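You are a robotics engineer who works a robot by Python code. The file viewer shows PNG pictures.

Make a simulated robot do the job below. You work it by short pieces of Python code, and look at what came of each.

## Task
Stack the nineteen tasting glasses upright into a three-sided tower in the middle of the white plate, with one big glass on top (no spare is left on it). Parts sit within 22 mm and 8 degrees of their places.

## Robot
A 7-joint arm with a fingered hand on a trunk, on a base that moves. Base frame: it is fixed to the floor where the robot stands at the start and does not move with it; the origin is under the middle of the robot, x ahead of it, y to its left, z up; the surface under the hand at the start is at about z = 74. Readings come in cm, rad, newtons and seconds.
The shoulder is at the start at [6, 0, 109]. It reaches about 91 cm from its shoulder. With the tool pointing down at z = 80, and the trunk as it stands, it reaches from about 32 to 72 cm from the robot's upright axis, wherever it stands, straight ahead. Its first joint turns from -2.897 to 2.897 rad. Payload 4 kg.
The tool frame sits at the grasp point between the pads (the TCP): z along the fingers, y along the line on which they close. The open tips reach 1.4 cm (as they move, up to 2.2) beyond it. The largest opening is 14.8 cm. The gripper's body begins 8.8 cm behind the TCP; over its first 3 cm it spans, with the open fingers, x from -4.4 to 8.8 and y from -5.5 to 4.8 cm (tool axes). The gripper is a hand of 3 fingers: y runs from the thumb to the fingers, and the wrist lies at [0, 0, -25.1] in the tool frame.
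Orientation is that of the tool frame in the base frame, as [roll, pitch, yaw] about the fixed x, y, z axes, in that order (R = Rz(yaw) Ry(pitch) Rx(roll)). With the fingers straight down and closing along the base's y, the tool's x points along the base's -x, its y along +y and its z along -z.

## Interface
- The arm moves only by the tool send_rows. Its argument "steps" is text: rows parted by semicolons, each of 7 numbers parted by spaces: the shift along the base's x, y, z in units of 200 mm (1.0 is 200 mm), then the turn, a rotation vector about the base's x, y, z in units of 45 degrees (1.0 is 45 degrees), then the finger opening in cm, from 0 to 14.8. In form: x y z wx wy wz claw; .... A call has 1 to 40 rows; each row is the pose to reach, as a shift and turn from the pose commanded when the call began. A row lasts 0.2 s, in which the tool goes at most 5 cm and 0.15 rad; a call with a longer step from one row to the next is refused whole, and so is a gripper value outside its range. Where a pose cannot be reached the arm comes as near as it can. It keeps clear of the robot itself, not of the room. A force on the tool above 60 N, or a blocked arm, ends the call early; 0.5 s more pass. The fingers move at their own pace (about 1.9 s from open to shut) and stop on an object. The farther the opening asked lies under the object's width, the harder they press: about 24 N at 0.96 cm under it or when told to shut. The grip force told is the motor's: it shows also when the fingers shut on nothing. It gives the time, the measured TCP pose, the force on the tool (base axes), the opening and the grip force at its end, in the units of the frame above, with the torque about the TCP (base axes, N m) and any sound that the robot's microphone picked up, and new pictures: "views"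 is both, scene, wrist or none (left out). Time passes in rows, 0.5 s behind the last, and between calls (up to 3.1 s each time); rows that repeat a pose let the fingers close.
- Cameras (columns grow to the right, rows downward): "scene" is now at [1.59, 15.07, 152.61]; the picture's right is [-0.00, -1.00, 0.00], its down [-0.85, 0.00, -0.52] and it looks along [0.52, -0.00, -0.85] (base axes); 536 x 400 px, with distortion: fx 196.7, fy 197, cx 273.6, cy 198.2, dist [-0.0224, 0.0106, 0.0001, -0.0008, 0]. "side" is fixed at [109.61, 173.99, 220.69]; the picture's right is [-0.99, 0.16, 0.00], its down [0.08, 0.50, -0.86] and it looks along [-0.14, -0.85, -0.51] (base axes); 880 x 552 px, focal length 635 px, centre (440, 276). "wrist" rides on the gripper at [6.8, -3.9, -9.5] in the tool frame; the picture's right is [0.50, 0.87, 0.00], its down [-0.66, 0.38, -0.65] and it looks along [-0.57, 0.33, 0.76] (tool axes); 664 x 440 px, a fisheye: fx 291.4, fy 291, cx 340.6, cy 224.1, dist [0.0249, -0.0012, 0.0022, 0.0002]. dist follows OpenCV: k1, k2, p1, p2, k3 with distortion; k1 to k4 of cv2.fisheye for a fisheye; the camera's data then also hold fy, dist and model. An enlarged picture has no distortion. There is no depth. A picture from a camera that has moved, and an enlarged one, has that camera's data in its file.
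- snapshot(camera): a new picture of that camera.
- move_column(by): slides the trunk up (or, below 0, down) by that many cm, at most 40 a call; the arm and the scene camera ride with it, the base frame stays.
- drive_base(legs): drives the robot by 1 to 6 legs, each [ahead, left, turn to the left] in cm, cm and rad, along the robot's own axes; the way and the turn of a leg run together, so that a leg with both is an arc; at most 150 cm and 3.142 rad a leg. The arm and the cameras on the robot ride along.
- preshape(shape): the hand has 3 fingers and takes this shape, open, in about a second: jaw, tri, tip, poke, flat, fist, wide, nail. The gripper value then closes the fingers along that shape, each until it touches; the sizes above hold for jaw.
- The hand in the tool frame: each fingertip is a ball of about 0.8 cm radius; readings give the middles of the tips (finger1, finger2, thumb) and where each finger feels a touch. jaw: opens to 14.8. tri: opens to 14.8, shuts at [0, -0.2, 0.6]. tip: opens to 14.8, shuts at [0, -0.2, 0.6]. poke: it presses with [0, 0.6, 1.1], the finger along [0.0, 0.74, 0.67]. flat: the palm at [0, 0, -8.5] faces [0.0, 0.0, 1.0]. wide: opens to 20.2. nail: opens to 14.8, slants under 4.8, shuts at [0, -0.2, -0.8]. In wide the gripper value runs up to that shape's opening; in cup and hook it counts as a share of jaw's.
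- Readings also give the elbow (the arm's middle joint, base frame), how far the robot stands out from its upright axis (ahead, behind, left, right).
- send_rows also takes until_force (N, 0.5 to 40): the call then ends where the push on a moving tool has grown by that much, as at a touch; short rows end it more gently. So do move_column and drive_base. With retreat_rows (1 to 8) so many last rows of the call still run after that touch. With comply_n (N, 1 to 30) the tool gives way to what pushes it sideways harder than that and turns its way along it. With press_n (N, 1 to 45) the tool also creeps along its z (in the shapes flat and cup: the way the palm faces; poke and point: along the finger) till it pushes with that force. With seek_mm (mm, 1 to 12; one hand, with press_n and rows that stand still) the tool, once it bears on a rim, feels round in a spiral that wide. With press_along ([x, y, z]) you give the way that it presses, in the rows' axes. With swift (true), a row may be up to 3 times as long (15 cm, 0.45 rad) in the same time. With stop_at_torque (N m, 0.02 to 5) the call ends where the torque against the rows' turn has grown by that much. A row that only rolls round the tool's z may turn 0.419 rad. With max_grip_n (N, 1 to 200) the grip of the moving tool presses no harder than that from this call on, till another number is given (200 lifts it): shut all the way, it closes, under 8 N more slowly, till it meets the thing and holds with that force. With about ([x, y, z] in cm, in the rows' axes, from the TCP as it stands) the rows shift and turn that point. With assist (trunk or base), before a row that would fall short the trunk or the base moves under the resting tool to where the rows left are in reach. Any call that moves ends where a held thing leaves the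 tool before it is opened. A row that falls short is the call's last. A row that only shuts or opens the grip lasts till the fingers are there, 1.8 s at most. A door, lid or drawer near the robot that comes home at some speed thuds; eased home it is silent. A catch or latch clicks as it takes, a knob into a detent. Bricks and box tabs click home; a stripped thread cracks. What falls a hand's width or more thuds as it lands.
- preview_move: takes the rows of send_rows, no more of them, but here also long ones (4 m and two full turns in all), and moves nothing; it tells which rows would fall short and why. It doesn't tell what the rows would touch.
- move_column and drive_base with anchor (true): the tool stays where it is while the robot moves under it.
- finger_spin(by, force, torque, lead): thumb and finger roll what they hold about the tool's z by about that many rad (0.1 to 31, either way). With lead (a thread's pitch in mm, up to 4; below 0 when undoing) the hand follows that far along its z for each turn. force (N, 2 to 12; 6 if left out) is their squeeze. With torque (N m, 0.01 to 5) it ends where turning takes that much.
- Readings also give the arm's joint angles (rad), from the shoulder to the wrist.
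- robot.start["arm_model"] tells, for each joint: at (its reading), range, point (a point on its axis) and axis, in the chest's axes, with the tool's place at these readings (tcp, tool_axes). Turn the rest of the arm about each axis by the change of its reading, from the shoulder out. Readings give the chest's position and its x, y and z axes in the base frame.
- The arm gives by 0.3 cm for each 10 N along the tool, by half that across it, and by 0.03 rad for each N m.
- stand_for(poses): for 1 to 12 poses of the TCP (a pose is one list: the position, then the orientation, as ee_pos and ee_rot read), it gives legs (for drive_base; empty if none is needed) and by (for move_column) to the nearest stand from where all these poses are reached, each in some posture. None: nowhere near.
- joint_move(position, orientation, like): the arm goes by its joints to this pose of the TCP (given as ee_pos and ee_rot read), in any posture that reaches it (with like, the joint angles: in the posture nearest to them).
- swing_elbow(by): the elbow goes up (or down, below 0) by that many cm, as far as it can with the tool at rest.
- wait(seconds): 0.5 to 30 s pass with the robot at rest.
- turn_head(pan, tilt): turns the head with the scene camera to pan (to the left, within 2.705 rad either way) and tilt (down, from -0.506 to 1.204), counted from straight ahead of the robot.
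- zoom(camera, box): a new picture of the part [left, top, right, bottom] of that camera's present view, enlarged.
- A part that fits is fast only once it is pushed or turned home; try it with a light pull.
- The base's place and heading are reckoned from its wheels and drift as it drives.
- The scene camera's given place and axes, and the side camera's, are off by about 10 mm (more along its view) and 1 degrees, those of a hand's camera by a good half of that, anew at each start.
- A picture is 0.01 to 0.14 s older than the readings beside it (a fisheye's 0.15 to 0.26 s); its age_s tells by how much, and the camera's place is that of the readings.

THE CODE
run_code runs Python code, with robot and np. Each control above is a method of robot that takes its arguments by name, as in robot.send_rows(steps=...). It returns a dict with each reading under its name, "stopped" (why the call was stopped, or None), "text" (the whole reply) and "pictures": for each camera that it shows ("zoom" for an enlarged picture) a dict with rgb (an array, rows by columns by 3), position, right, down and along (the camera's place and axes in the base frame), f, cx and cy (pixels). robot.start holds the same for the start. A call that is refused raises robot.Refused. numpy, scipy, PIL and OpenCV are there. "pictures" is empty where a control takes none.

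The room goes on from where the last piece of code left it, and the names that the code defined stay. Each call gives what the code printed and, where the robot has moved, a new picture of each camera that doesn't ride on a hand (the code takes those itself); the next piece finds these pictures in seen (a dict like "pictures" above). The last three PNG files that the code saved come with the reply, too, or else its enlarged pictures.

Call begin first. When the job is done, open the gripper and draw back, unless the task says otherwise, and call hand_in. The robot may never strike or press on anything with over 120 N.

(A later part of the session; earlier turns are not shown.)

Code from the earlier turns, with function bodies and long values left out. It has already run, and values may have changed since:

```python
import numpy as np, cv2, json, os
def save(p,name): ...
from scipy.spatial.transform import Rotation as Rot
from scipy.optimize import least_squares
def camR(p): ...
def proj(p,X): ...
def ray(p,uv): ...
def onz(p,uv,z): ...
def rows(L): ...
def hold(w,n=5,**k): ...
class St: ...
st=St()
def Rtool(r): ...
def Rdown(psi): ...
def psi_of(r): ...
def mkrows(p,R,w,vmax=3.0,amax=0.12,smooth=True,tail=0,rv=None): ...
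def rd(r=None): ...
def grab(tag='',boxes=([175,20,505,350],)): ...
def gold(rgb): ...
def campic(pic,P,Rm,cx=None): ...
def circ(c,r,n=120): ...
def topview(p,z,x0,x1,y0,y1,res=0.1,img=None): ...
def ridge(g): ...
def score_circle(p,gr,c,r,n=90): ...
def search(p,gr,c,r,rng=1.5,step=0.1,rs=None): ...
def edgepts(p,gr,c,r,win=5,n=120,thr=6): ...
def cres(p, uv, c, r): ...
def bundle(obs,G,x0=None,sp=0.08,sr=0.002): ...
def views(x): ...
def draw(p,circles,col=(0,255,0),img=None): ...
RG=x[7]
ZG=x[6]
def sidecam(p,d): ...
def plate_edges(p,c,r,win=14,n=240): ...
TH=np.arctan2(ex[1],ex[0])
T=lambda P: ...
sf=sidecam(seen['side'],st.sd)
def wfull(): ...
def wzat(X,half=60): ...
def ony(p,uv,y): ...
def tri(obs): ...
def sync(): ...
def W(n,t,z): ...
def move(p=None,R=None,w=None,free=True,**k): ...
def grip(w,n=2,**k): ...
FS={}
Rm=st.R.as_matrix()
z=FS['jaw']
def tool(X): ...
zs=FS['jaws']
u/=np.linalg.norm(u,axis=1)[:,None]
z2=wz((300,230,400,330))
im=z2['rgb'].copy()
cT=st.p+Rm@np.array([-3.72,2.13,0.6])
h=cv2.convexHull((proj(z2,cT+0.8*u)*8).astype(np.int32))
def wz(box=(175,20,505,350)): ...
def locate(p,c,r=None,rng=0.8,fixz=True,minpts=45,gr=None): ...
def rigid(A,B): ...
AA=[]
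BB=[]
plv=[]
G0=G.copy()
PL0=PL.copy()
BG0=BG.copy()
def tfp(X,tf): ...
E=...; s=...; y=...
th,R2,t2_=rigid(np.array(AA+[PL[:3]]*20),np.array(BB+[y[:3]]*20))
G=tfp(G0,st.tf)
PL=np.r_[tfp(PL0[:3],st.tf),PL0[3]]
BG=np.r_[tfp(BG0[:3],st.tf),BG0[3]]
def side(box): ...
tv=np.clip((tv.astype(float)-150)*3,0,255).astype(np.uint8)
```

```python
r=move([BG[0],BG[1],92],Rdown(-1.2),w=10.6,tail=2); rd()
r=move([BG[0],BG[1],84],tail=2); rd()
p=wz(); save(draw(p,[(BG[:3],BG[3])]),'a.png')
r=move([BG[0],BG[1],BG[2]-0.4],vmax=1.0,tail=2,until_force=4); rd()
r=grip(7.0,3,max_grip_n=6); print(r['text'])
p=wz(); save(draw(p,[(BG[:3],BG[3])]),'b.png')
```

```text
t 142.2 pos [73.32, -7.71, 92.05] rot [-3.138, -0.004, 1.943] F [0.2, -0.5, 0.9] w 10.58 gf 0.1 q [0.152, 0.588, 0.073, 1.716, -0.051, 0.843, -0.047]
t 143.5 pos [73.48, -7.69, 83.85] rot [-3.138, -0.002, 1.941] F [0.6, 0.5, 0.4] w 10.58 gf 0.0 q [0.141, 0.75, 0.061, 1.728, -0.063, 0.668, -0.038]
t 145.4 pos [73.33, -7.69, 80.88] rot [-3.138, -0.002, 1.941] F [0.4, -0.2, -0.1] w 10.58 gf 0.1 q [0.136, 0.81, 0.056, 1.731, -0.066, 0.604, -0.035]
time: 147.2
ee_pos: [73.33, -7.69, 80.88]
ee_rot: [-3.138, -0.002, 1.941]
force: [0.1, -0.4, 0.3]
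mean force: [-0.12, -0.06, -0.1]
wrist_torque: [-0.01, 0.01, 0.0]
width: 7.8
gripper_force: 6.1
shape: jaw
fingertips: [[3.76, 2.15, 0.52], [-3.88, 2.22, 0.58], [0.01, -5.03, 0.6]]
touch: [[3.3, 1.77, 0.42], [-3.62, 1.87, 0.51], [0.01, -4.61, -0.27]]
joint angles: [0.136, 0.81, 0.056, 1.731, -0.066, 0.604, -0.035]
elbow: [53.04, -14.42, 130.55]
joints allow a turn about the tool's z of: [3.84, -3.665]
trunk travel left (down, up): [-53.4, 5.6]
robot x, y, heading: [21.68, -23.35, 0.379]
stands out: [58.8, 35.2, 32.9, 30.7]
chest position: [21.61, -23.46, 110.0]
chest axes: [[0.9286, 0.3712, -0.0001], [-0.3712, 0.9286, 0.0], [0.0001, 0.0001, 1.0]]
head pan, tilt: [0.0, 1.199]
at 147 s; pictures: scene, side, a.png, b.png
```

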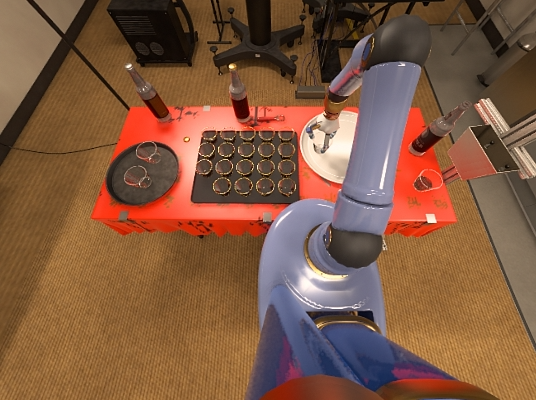

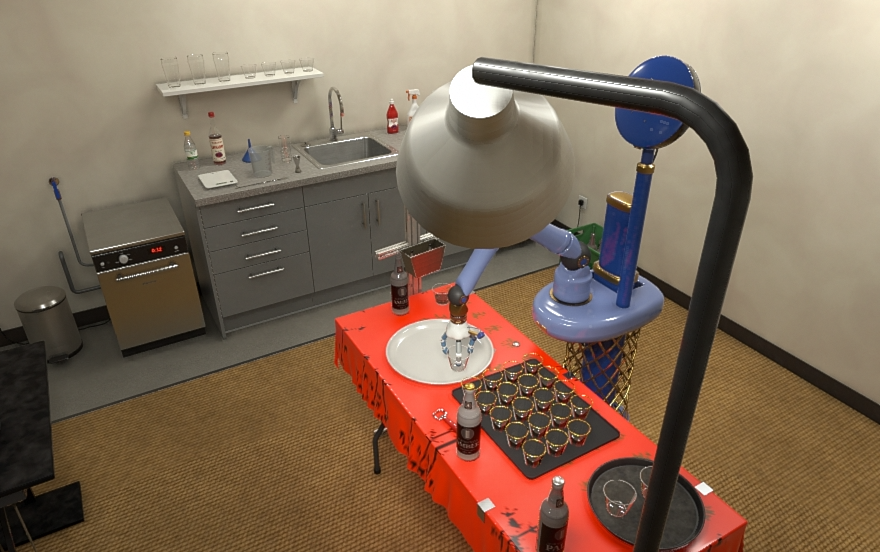

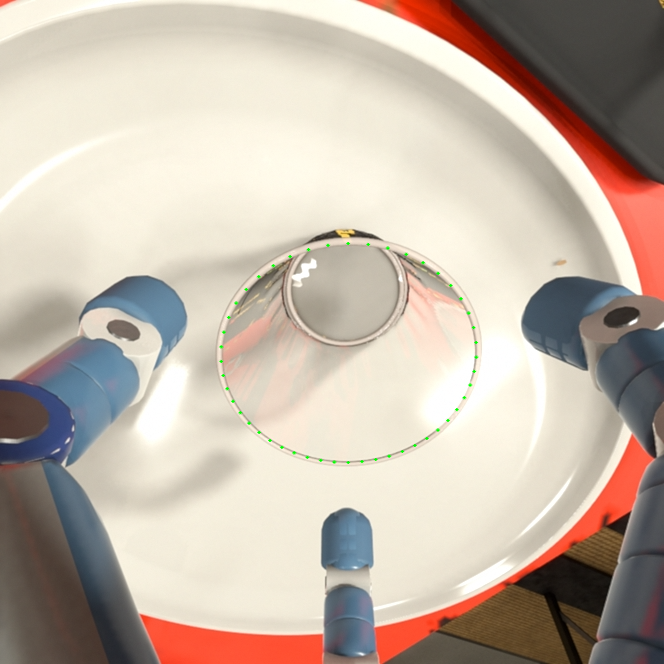

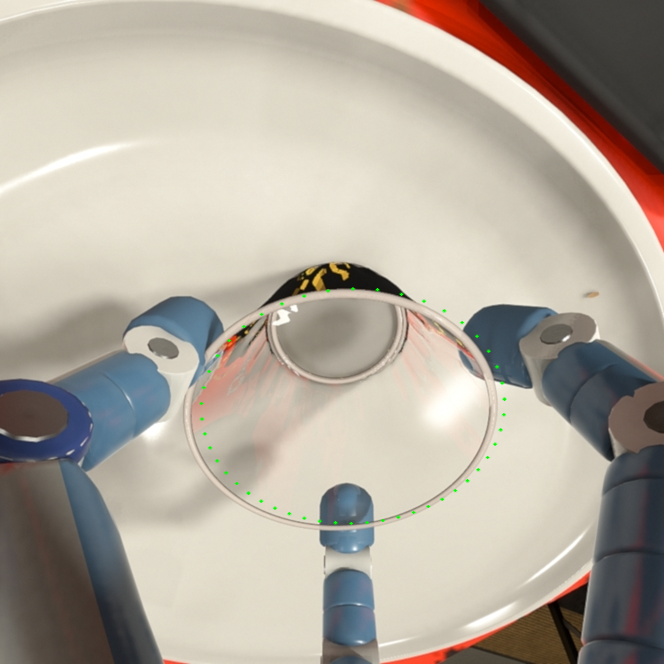

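```python
r=move(st.p+[0,0,2],vmax=0.8,tail=1,free=False); rd()
r=move(st.p+[0,0,6],vmax=2,tail=6,free=False); rd(); print(r['mean force'],r['fingertips'],r['touch'])
park=W(41.5,-59,0)
r=move([park[0],park[1],89],vmax=3,tail=3); rd(); print(r['fingertips'],r['touch'])
p=wz(); pb=p; save(p,'a.png')
u,v=proj(sf,st.p+[0,0,-3])[0]; z=side([u-35,v-30,u+35,v+45]); save(z,'b.png')
```

```text
t 148.3 pos [73.23, -7.66, 82.84] rot [-3.138, -0.004, 1.941] F [0.2, 0.6, -0.5] w 7.82 gf 6.0 q [0.138, 0.764, 0.058, 1.738, -0.063, 0.641, -0.037]
t 150.8 pos [73.34, -7.65, 88.78] rot [-3.138, -0.002, 1.941] F [0.6, 0.8, 0.3] w 7.82 gf 6.0 q [0.145, 0.648, 0.066, 1.726, -0.052, 0.771, -0.045]
[0.03, -0.07, 0.03] [[3.76, 2.15, 0.52], [-3.88, 2.22, 0.58], [0.01, -5.09, 0.57]] [[3.23, 1.79, 0.49], [-3.52, 1.83, 0.46], [0.0, -4.59, -0.29]]
t 155.3 pos [59.76, -40.33, 89.05] rot [-3.138, -0.002, 1.941] F [-0.3, -0.4, -0.7] w 7.62 gf 5.7 q [0.92, 0.424, 0.014, 2.138, -0.009, 0.583, -0.89]
[[3.62, 1.83, 0.47], [-3.81, 2.02, 0.6], [0.0, -4.99, 0.54]] [[3.09, 1.6, 0.37], [-3.4, 1.68, 0.5], [-0.05, -4.78, -1.51]]
at 155 s; pictures: scene, side, a.png, b.png
```

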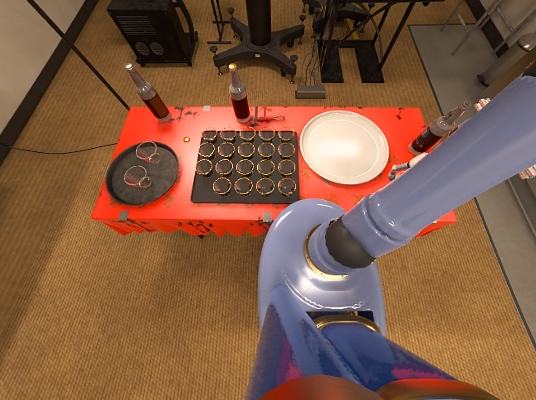

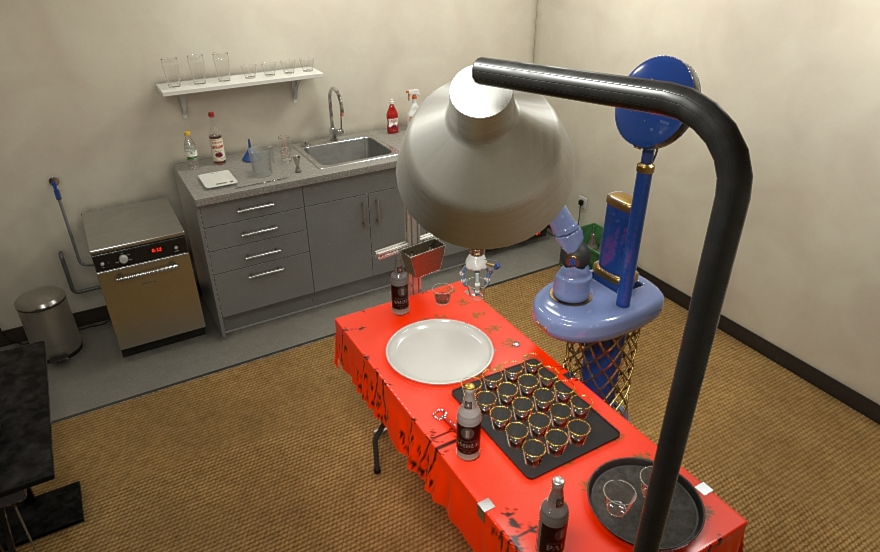

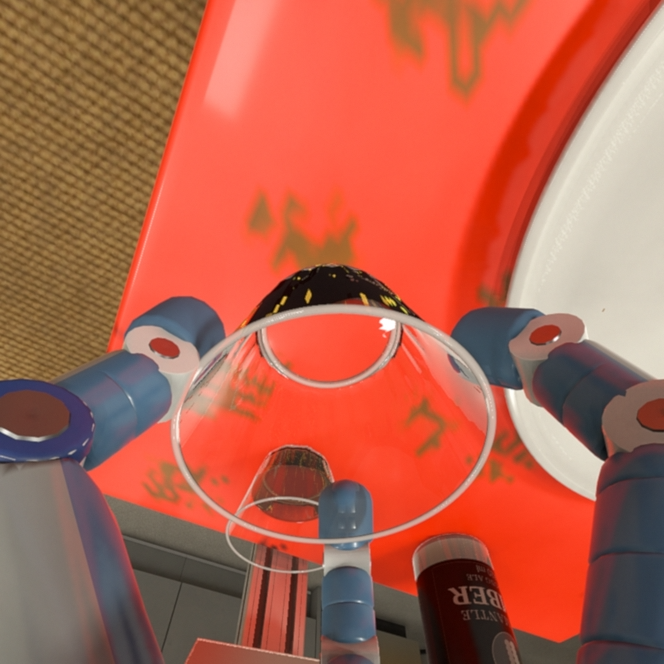

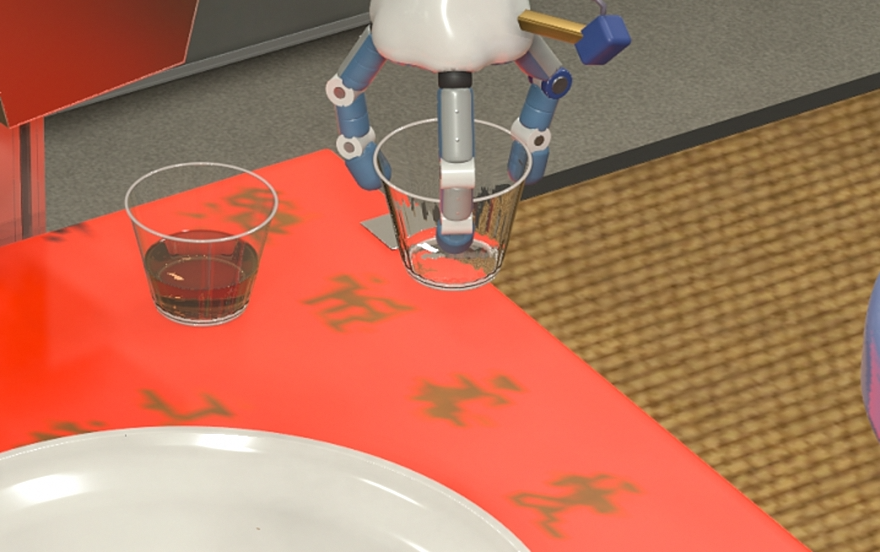

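```python
def toolcam(p):
    return campic(p,np.zeros(3),np.eye(3))
def tiltcam(p,c,tv):
    # camera expressed in a frame turned by -tv about c, so that the tilted circle becomes level
    M=Rot.from_rotvec([tv[0],tv[1],0]).as_matrix(); q=dict(p)
    q['position']=c+M.T@(p['position']-c)
    for k in ('right','down','along'): q[k]=M.T@p[k]
    return q
def fit5(p,gr,c,r,rng=1.0,zs=(-1.5,-1,-0.5,0,0.5),wins=(10,6,4),thr=6):
    best=None
    for dz in zs:
        o=search(p,gr,np.array(c)+[0,0,dz],r,rng=rng,step=0.1)
        if best is None or o[0]>best[0]: best=o
    y=np.r_[best[1],0,0]
    for win in wins:
        e=edgepts(tiltcam(p,y[:3],y[3:]),gr,y[:3],r,win=win,n=180,thr=thr)
        s=least_squares(lambda y:cres(tiltcam(p,y[:3],y[3:]),e,y[:3],r),y,loss='cauchy',f_scale=0.8); y=s.x
    return y,int((np.abs(s.fun)<1.2).sum())
def white(rgb): return cv2.GaussianBlur(rgb[...,2].astype(np.float32),(0,0),1.2)
q=toolcam(pb); y,n=fit5(q,ridge(white(pb['rgb'])),[0,-0.4,-0.6],4.33); print(y,np.degrees(y[3:]),n)
save(draw(tiltcam(q,y[:3],y[3:]),[(y[:3],4.33)]),'a.png')
r=robot.wait(seconds=3); st.r=r; print(r['width'],r['fingertips'],r['touch'],r['mean force'] if 'mean force' in r else r['force'])
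p=wz(); q=toolcam(p); y,n=fit5(q,ridge(white(p['rgb'])),[0,-0.4,-0.6],4.33); print(y,np.degrees(y[3:]),n)
```

```text
[-0.291 -0.383 -1.225  0.054 -0.014] [ 3.118 -0.787] 163
7.63 [[3.62, 1.83, 0.47], [-3.78, 1.99, 0.6], [0.0, -4.99, 0.54]] [[3.09, 1.6, 0.47], [-3.4, 1.67, 0.46], [-0.09, -4.81, -1.51]] [0.07, -0.14, -0.13]
[-0.308 -0.402 -1.218  0.055 -0.009] [ 3.146 -0.512] 164
at 158 s; pictures: scene, side, a.png
```

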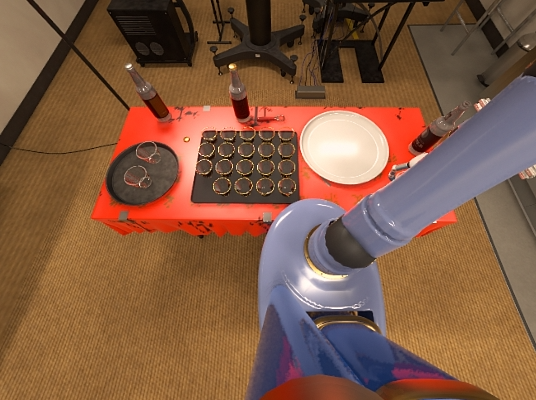

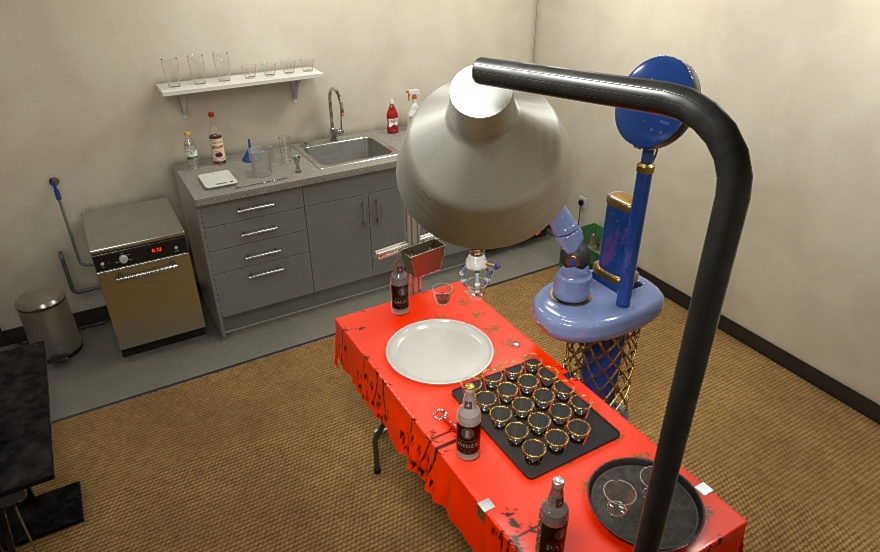

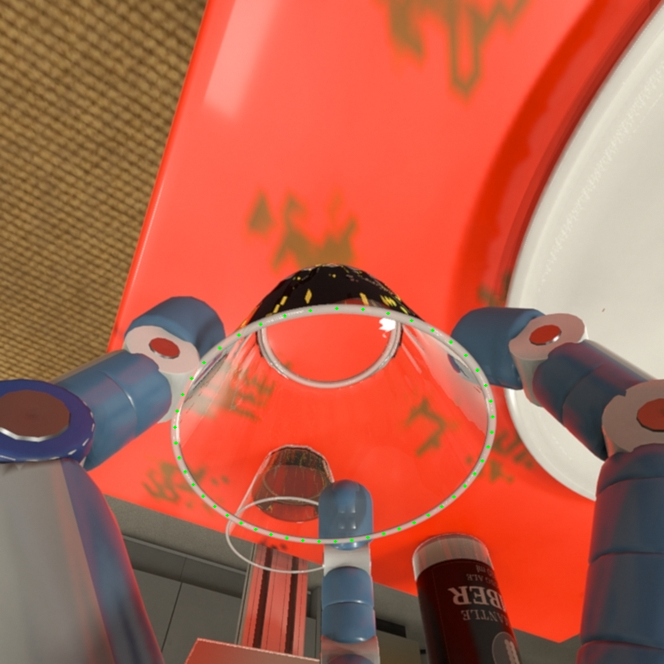

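```python
def pose_for(y,rim,psi):
    # tool pose that puts the held rim (tool-frame fit y) level at 'rim'
    M=Rot.from_rotvec([y[3],y[4],0]); R=Rdown(psi)*M.inv()
    return np.array(rim)-R.apply(y[:3]),R
P,R=pose_for(y,[park[0],park[1],82.0],-1.2)
r=move(P,R,vmax=2,tail=2); rd()
p=wz(); q=toolcam(p); y,n=fit5(q,ridge(white(p['rgb'])),y[:3],4.33); print(y,np.degrees(y[3:]),n)
P,R=pose_for(y,[park[0],park[1],80.3],-1.2)
r=move(P,R,vmax=0.15,smooth=False,until_force=2); rd(); print(r['stopped'],r['fingertips'],r.get('touch'))
p=wz(); q=toolcam(p); y2,n=fit5(q,ridge(white(p['rgb'])),y[:3],4.33); print(y2,np.degrees(y2[3:]),n, 'rim z',(np.array(r['ee_pos'])+Rtool(r).apply(y2[:3])))
r=robot.wait(seconds=1); st.r=r; print(r['force'])
save(p,'a.png')
```

```text
t 160.2 pos [60.33, -39.79, 80.5] rot [3.088, -0.009, 1.943] F [0.5, 0.4, -0.4] w 7.63 gf 6.2 q [0.976, 0.637, 0.063, 2.162, 0.033, 0.318, -0.948]
[-0.303 -0.399 -1.23   0.056 -0.008] [ 3.227 -0.462] 167
!! stopped stopped in row 11: the force on the tool changed by as much as was asked; the commanded pose now lies on the row's line, as far along as the tool got err 0.68 [60.3, -39.9, 79.76] [0.6, -0.9, -0.1]
t 162.9 pos [60.3, -39.9, 79.76] rot [3.078, -0.009, 1.943] F [0.6, -0.9, -0.1] w 7.54 gf 6.0 q [0.993, 0.665, 0.073, 2.161, 0.033, 0.288, -0.96]
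stopped in row 11: the force on the tool changed by as much as was asked; the commanded pose now lies on the row's line, as far along as the tool got [[3.7, 1.84, 0.53], [-3.73, 1.89, 0.6], [-0.06, -4.99, 0.61]] [[3.1, 1.57, 0.33], [-3.38, 1.63, 0.38], [-0.13, -4.46, 0.39]]
[-1.207 -0.387 -0.862  0.029  0.03 ] [1.643 1.732] 92 rim z [ 60.331 -41.192  80.585]
[0.1, 0.0, -0.8]
at 164 s; pictures: scene, side, a.png
```

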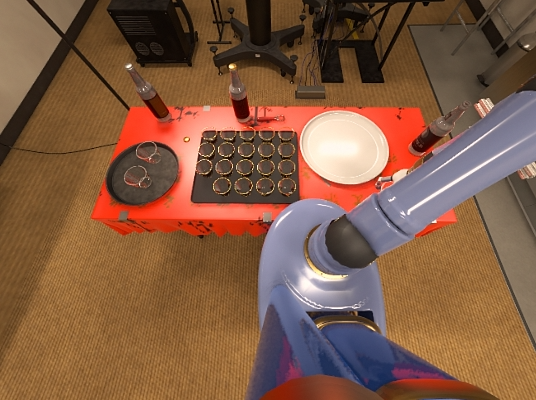

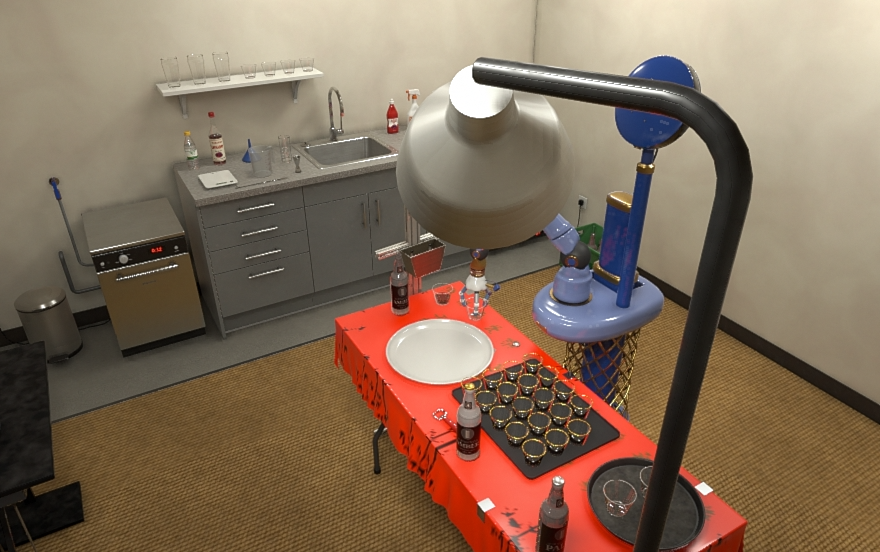

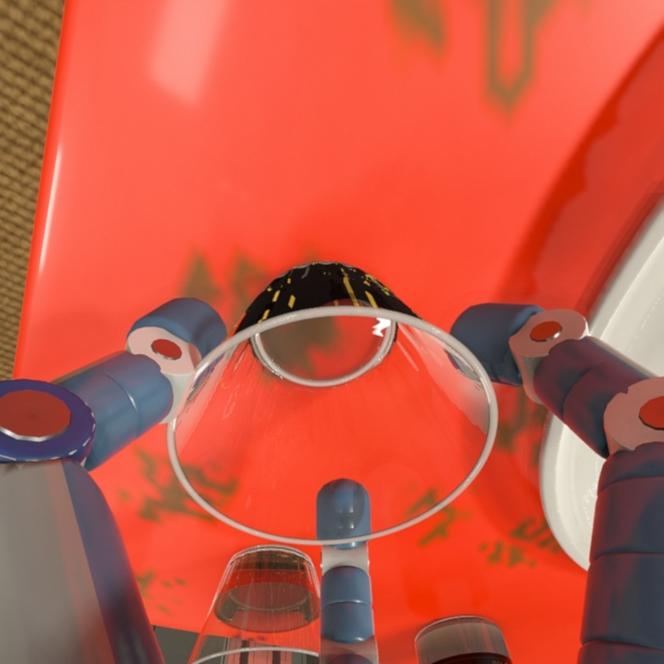

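```python
def refine5(p,gr,y,r,wins=(10,6,4),thr=6):
    y=np.array(y,float)
    for win in wins:
        e=edgepts(tiltcam(p,y[:3],y[3:]),gr,y[:3],r,win=win,n=180,thr=thr)
        if len(e)<30: return y,0
        s=least_squares(lambda y:cres(tiltcam(p,y[:3],y[3:]),e,y[:3],r),y,loss='cauchy',f_scale=0.8); y=s.x
    return y,int((np.abs(s.fun)<1.2).sum())
y2,n=refine5(q,ridge(white(p['rgb'])),y,4.33,wins=(12,10,6,4)); print(y2,np.degrees(y2[3:]),n,'rim',np.array(r['ee_pos'])+Rtool(r).apply(y2[:3]))
ax=(Rtool(r)*Rot.from_rotvec([y2[3],y2[4],0])).apply([0,0,1]); print('axis',ax)
u,v=proj(sf,st.p+[0,0,-3])[0]; z=side([u-25,v-25,u+25,v+25]); save(z,'a.png')
```

```text
[-0.201 -0.42  -1.421  0.097 -0.011] [ 5.561 -0.638] 168 rim [ 59.903 -40.295  81.149]
axis [-0.03  -0.014 -0.999]
at 164 s; pictures: a.png
```

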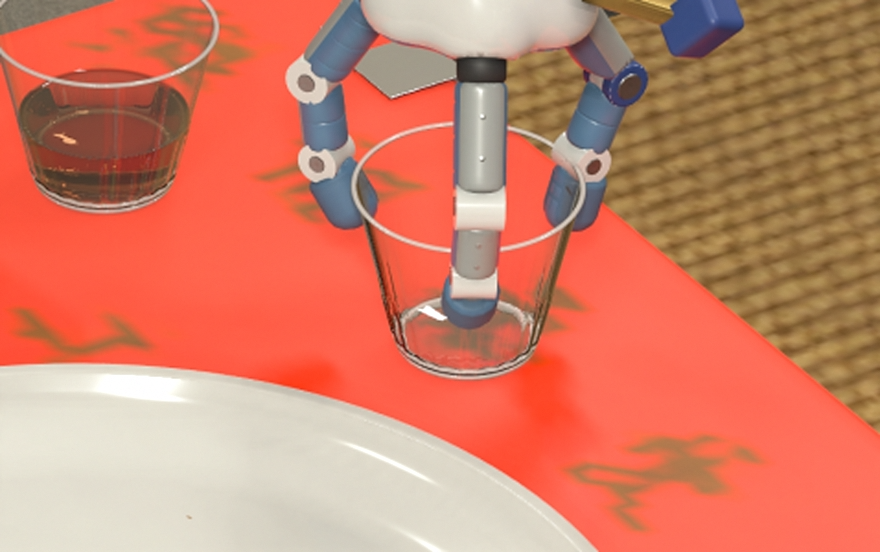

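```python
yy=y2
for i in range(4):
    r=move(st.p+[0,0,-0.2],vmax=0.1,smooth=False,tail=6,free=False)
    p=wz(); q=toolcam(p); yy,n=refine5(q,ridge(white(p['rgb'])),yy,4.33,wins=(12,10,6,4))
    ax=(Rtool(r)*Rot.from_rotvec([yy[3],yy[4],0])).apply([0,0,1])
    print(r['ee_pos'],r['ee_rot'],r.get('mean force'),r['width'],yy,n,'rim',np.array(r['ee_pos'])+Rtool(r).apply(yy[:3]),'axis',ax)
    if r['mean force'][2]>1.0: break
```

```text
[60.19, -39.84, 79.35] [3.078, -0.009, 1.943] [0.0, 0.09, 0.45] 7.47 [-0.215 -0.395 -1.452  0.1   -0.009] 169 rim [ 59.819 -40.229  80.771] axis [-0.034 -0.013 -0.999]
[60.27, -39.8, 79.21] [3.078, -0.009, 1.943] [-0.45, -0.42, 2.47] 7.43 [-0.215 -0.4   -1.505  0.089 -0.011] 168 rim [ 59.892 -40.193  80.685] axis [-0.023 -0.011 -1.   ]
at 168 s; pictures: scene, side, 160_zoom.png, 162_zoom.png
```

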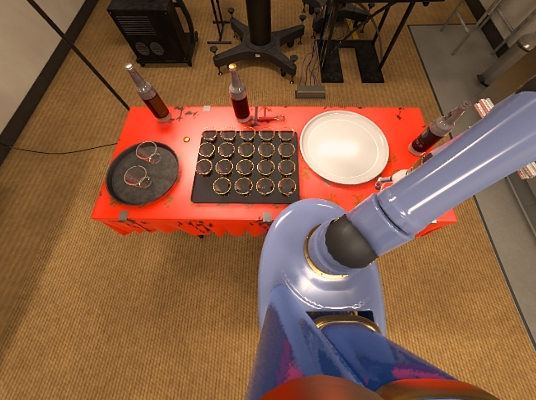

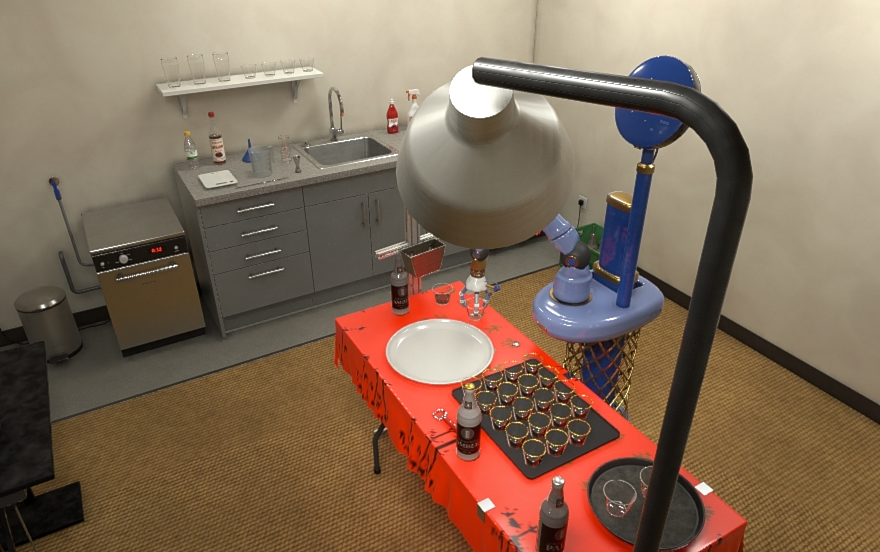

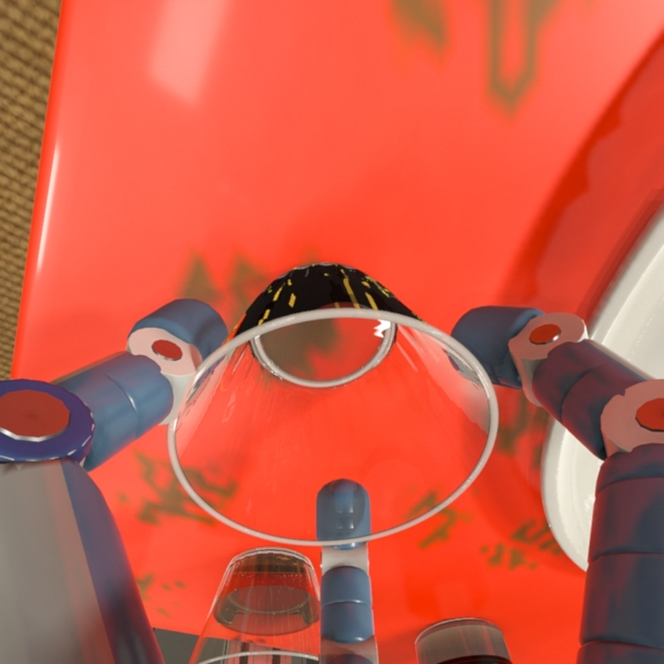

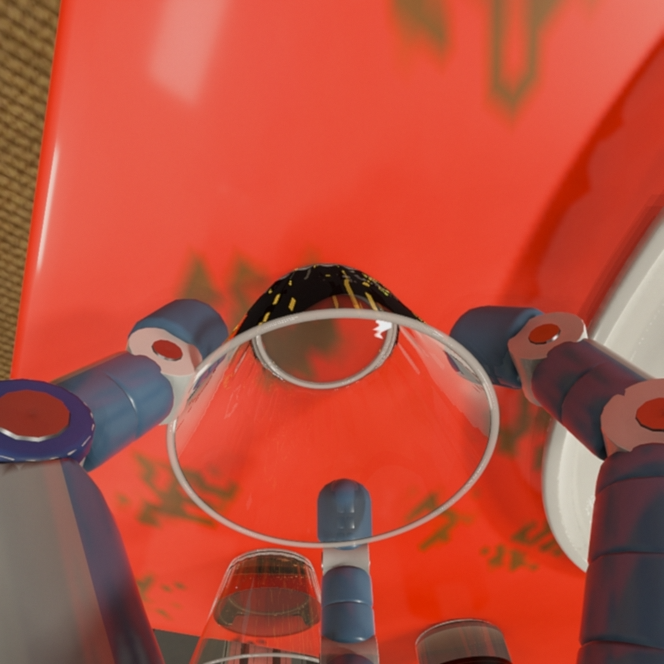

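```python
r=grip(10.6,4); rd()
r=move(st.p+[0,0,3],vmax=1,tail=1,free=False)
r=move(st.p+[0,0,7],Rdown(-1.2),vmax=2.5,tail=2); rd()
p=wz(); c=np.r_[park[:2],80.7]
gr=ridge(white(p['rgb'])); y,n=fit5(p,gr,c,4.33,zs=(0,)); print(y,n); BP=y[:3].copy()
save(draw(p,[(BP,4.33)]),'a.png')
# tasting glass base size from the side camera
z=side([515,432,552,468]); save(draw(z,[(G[4],RG),(np.r_[G[4][:2],74.4],2.2)]),'b.png'); zt=z
```

```text
t 169.9 pos [60.19, -39.9, 79.28] rot [3.078, -0.009, 1.943] F [-0.5, 0.4, -0.1] w 10.48 gf 0.0 q [0.993, 0.675, 0.073, 2.159, 0.033, 0.278, -0.96]
t 172.9 pos [60.28, -39.85, 89.15] rot [-3.139, 0.002, 1.941] F [-0.2, 0.5, 0.9] w 10.49 gf 0.0 q [0.901, 0.422, 0.012, 2.133, -0.016, 0.586, -0.866]
[ 59.695 -40.216  80.867  -0.      0.   ] 180
at 173 s; pictures: scene, side, a.png, b.png
```

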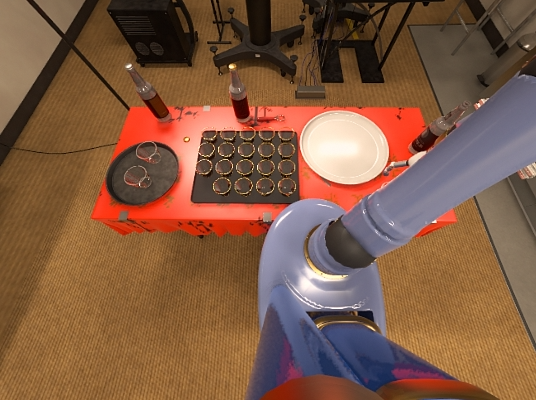

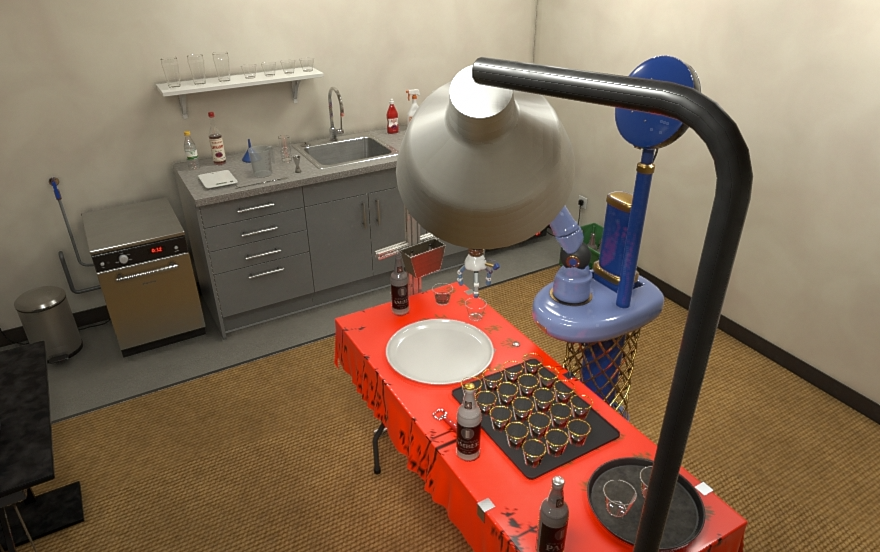

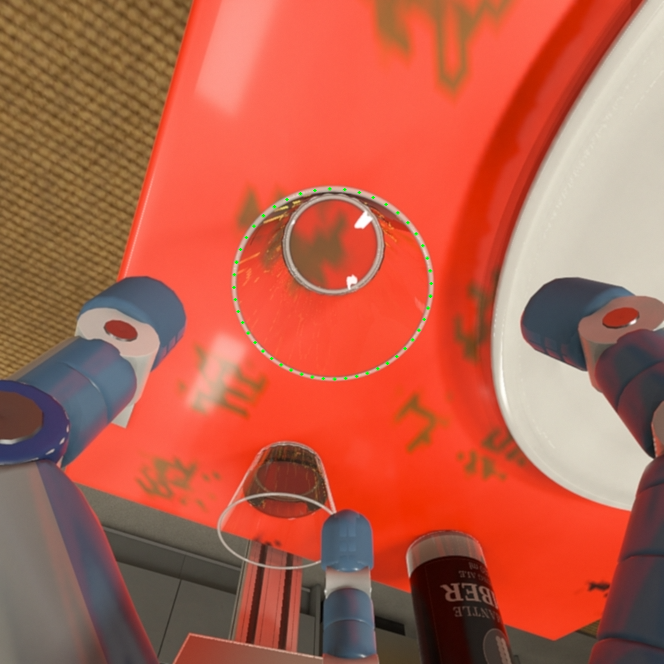

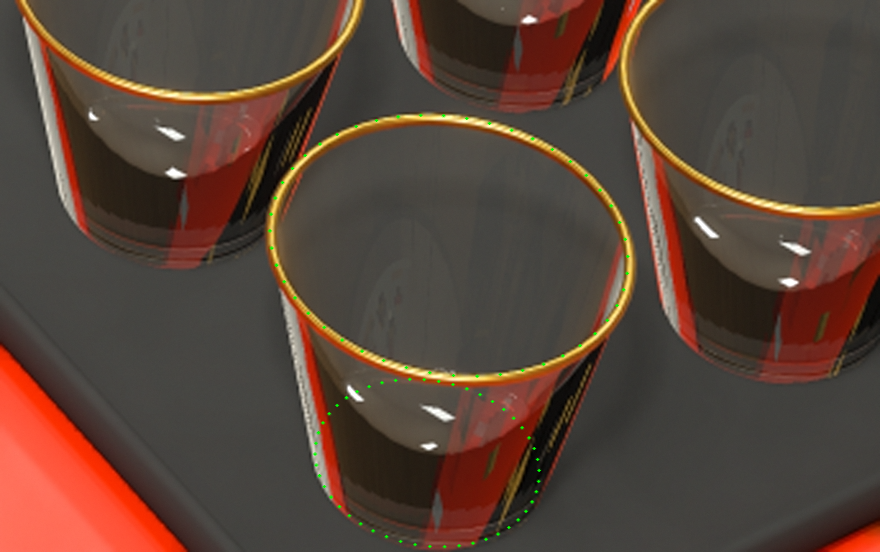

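```python
def psi_for(phi_deg,pref):
    # tool yaw that puts a finger at table angle phi; nearest to pref
    b=np.radians(phi_deg)+TH-np.radians(30); k=np.round((pref-b)/(2*np.pi/3)); return b+k*2*np.pi/3
def inhand(y0=None,r=None,p=None):
    r=r or RG; p=p or wz((215,105,485,375)); q=toolcam(p); gr=ridge(gold(p['rgb']))
    best=None
    cands=[y0] if y0 is not None else []
    for dz in (0.1,-0.3,-0.7,-1.2):
        o=search(q,gr,[0,-0.15,dz],r,rng=0.6,step=0.1); cands.append(np.r_[o[1],0,0])
    for c in cands:
        y,n=refine5(q,gr,c,r,wins=(14,10,7,6))
        if best is None or n>best[1]: best=(y,n)
        if n>150: break
    return best[0],best[1],p
def showhand(y,p,name,r=None):
    save(draw(tiltcam(toolcam(p),y[:3],y[3:]),[(y[:3],r or RG)]),name)
i=15; psi=psi_for(45,-1.3); g=G[i]
r=move(W(52,-35,92),vmax=4); r=move([g[0],g[1],90],Rdown(psi),w=8.4,tail=2); rd()
r=move([g[0],g[1],83.5],tail=2); p=wz(); o=locate(p,g,fixz=False); print(o,o[0]-g)
y,n=refine5(toolcam(p),p['gr'],np.r_[(o[0]-p['P'])@p['Rm'],0,0],RG); print('tool frame',y,n)
save(draw(p,[(a,RG) for a in G]),'a.png')
r=move([o[0][0],o[0][1],ZG-0.2],vmax=1.0,tail=2); rd()
y,n,p=inhand(); print('before closing',y,n)
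r=grip(5.0,3,max_grip_n=2); rd(); print(r['fingertips'],r.get('touch'))
y,n,p=inhand(y); print('closed',y,n); showhand(y,p,'b.png')
```

```text
t 177.3 pos [47.04, -1.07, 89.86] rot [-3.139, -0.005, 1.67] F [0.9, -0.2, 0.2] w 8.37 gf 0.0 q [-0.223, 0.213, 0.195, 2.461, -0.08, 0.473, 0.768]
(array([47.226, -1.054, 80.341]), 115) [-0.022 -0.094  0.015]
tool frame [-0.1    0.017  3.225 -0.008 -0.003] 173
t 180.3 pos [47.19, -1.14, 80.05] rot [-3.139, -0.005, 1.672] F [-0.5, 0.4, -0.1] w 8.37 gf 0.0 q [-0.346, 0.552, 0.058, 2.461, -0.192, 0.133, 0.866]
before closing [ 0.199 -0.045 -0.239 -0.003 -0.002] 150
t 181.4 pos [47.2, -1.14, 80.05] rot [-3.139, -0.005, 1.672] F [0.4, 0.7, 0.1] w 6.28 gf 1.5 q [-0.346, 0.552, 0.058, 2.461, -0.192, 0.133, 0.866]
[[3.42, 2.03, 0.65], [-3.52, 1.98, 0.52], [-0.05, -3.95, 0.64]] [[2.84, 1.63, 0.46], [-2.92, 1.76, 0.43], [-0.01, -3.26, 0.55]]
closed [-0.061  0.061 -0.305  0.007  0.027] 148
at 181 s; pictures: scene, side, a.png, b.png
```

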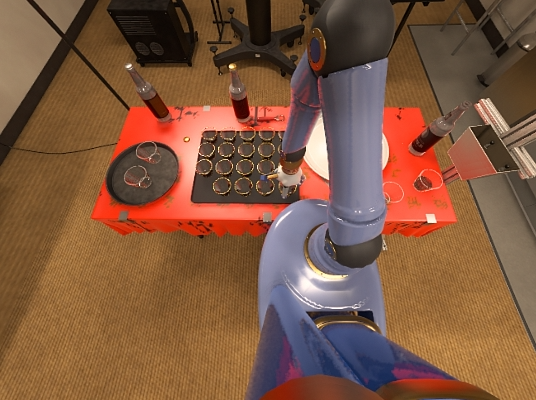

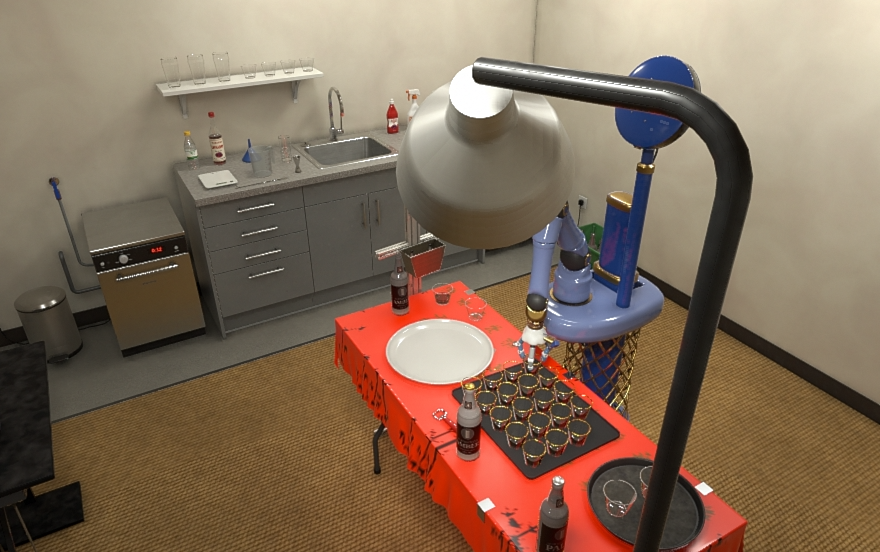

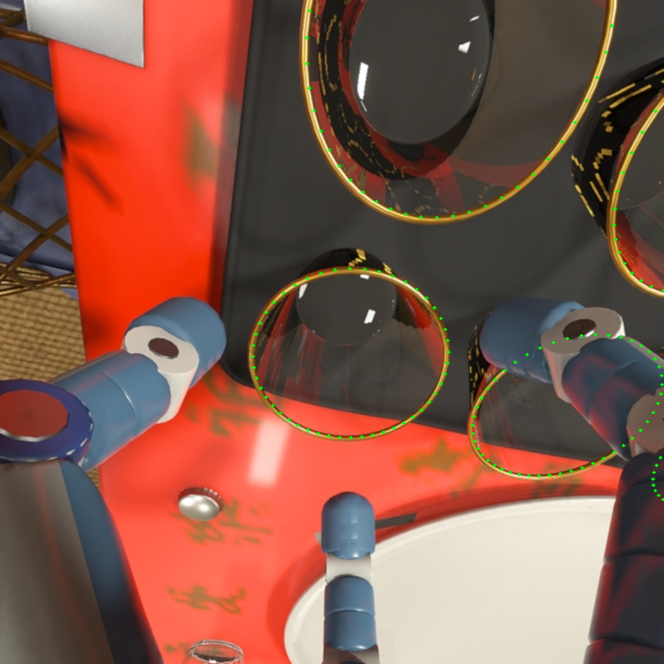

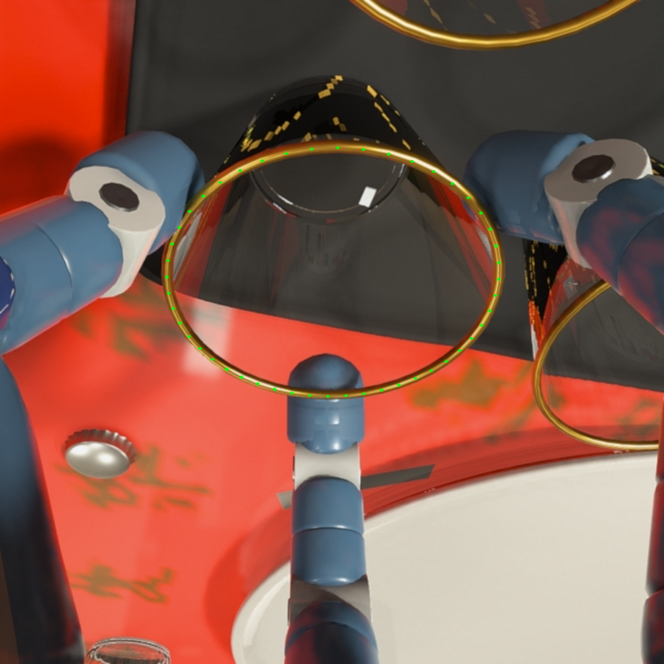

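```python
r=move(st.p+[0,0,1.5],vmax=0.8,tail=2,free=False); y,n,p=inhand(y); print(y,n,r['width'],r['gripper_force'])
r=move(st.p+[0,0,7.5],vmax=2,tail=2); y,n,p=inhand(y); print(y,n,r['width'],r['gripper_force'])
r=move([PL[0],PL[1],89],Rdown(psi_for(0,-1.3)),vmax=3,tail=2); y,n,p=inhand(y); print(y,n,r['width'],r['gripper_force'],r['touch'])
r=robot.wait(seconds=3); st.r=r; y,n,p=inhand(y); print(y,n,r['width'],r['gripper_force'],r['force'])
showhand(y,p,'a.png')
u,v=proj(sf,st.p+[0,0,-3])[0]; z=side([u-25,v-25,u+25,v+25]); save(z,'b.png')
```

```text
[-0.054  0.066 -0.317  0.002  0.035] 152 6.29 2.0
[-0.056  0.069 -0.313  0.002  0.037] 149 6.28 2.5
[-0.004  0.097 -0.356  0.027  0.027] 168 6.41 2.4 [[2.91, 1.71, 0.39], [-2.87, 1.59, 0.42], [0.04, -3.3, 0.45]]
[-0.005  0.097 -0.356  0.027  0.027] 169 6.41 2.4 [0.2, -0.8, 0.7]
at 191 s; pictures: scene, side, a.png, b.png
```

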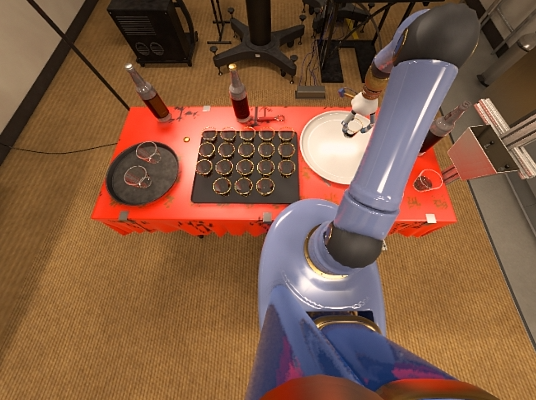

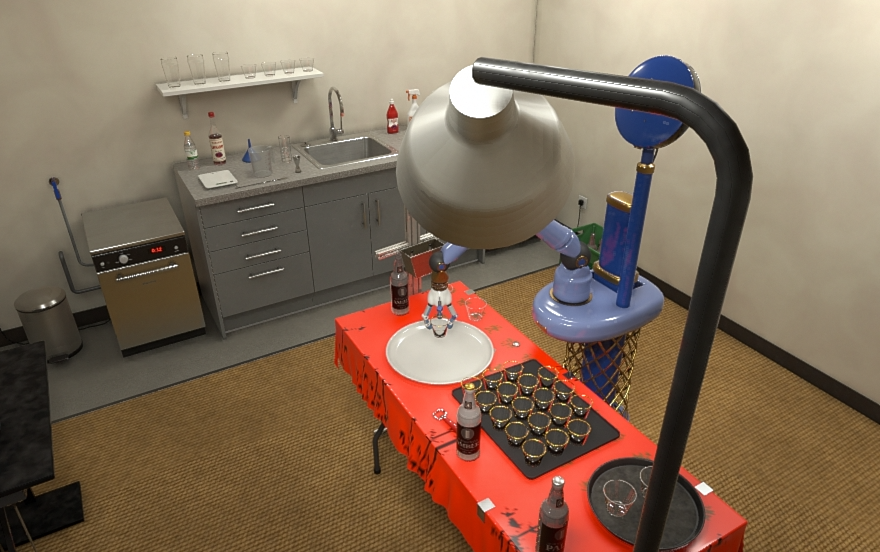

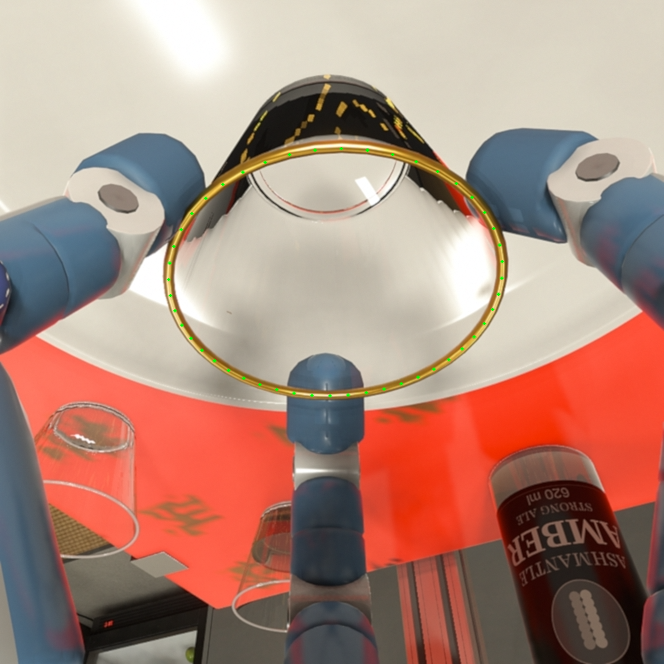

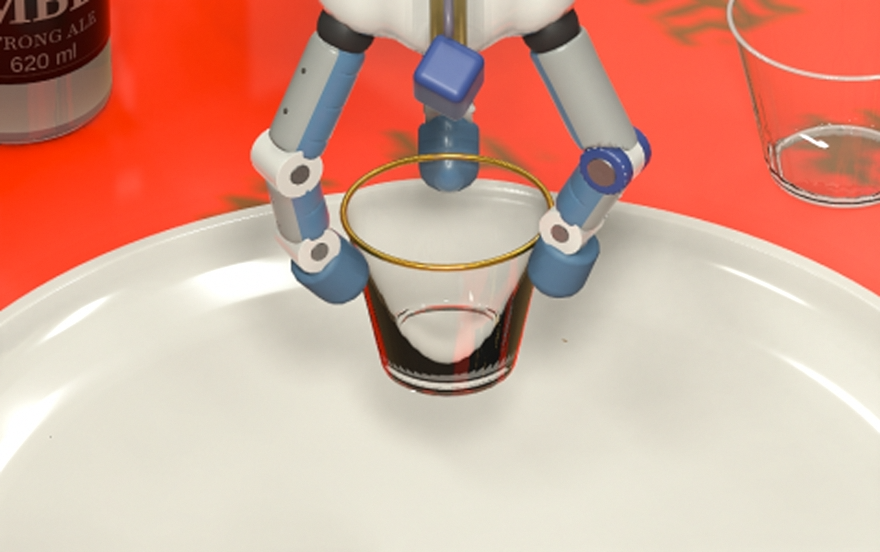

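```python
C=np.array([78.31,-17.70]); S1=7.85; Hh=S1*np.sqrt(3)/2
def TW(dn,dt,z): return np.r_[C+W(dn,dt,0)[:2],z]
def rimw(y):
    r=st.r; Rr=Rot.from_rotvec(0.6*(Rtool(r)*st.R.inv()).as_rotvec())*st.R
    return 0.45*np.array(r['ee_pos'])+0.55*st.p+Rr.apply(y[:3]), (Rr*Rot.from_rotvec([y[3],y[4],0])).apply([0,0,1])
psi=psi_for(0,-1.3)
P,R=pose_for(y,TW(0,0,82),psi); r=move(P,R,vmax=2.5,tail=2)
y,n,p=inhand(y); print(y,n,rimw(y))
for z in (80.9,80.7,80.55,80.4,80.25):
    P,R=pose_for(y,TW(0,0,z),psi); r=move(P,R,vmax=0.3,smooth=False,tail=7,free=(z>80.8))
    y1,n,p=inhand(y); print(z,r['ee_pos'],r['mean force'],y1,n,rimw(y1))
    if r['mean force'][2]>0.7: break
showhand(y1,p,'a.png')
```

```text
[-0.005  0.079 -0.294  0.022  0.023] 164 (array([ 78.23 , -17.671,  81.994]), array([-0.002, -0.009, -1.   ]))
80.9 [78.36, -17.58, 80.72] [-0.16, 0.18, -0.01] [-0.047  0.061 -0.309  0.011  0.019] 164 (array([ 78.326, -17.682,  80.975]), array([ 0.001, -0.011, -1.   ]))
80.7 [78.08, -17.65, 80.31] [-0.23, -0.01, -0.16] [-0.043  0.059 -0.316  0.01   0.021] 165 (array([ 78.195, -17.713,  80.68 ]), array([ 0.003, -0.01 , -1.   ]))
80.55 [78.16, -17.54, 80.21] [0.08, -0.07, 0.04] [-0.05   0.071 -0.296  0.018  0.022] 164 (array([ 78.235, -17.677,  80.533]), array([-0.003, -0.004, -1.   ]))
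80.4 [78.31, -17.5, 80.05] [0.0, -0.08, 0.51] [-0.031  0.057 -0.363  0.013  0.026] 163 (array([ 78.304, -17.634,  80.445]), array([ 0.004, -0.004, -1.   ]))
80.25 [78.23, -17.53, 79.82] [-0.02, 0.1, 0.21] [-0.091  0.053 -0.594  0.013  0.043] 164 (array([ 78.227, -17.684,  80.492]), array([ 0.015,  0.009, -1.   ]))
at 202 s; pictures: scene, side, a.png
```

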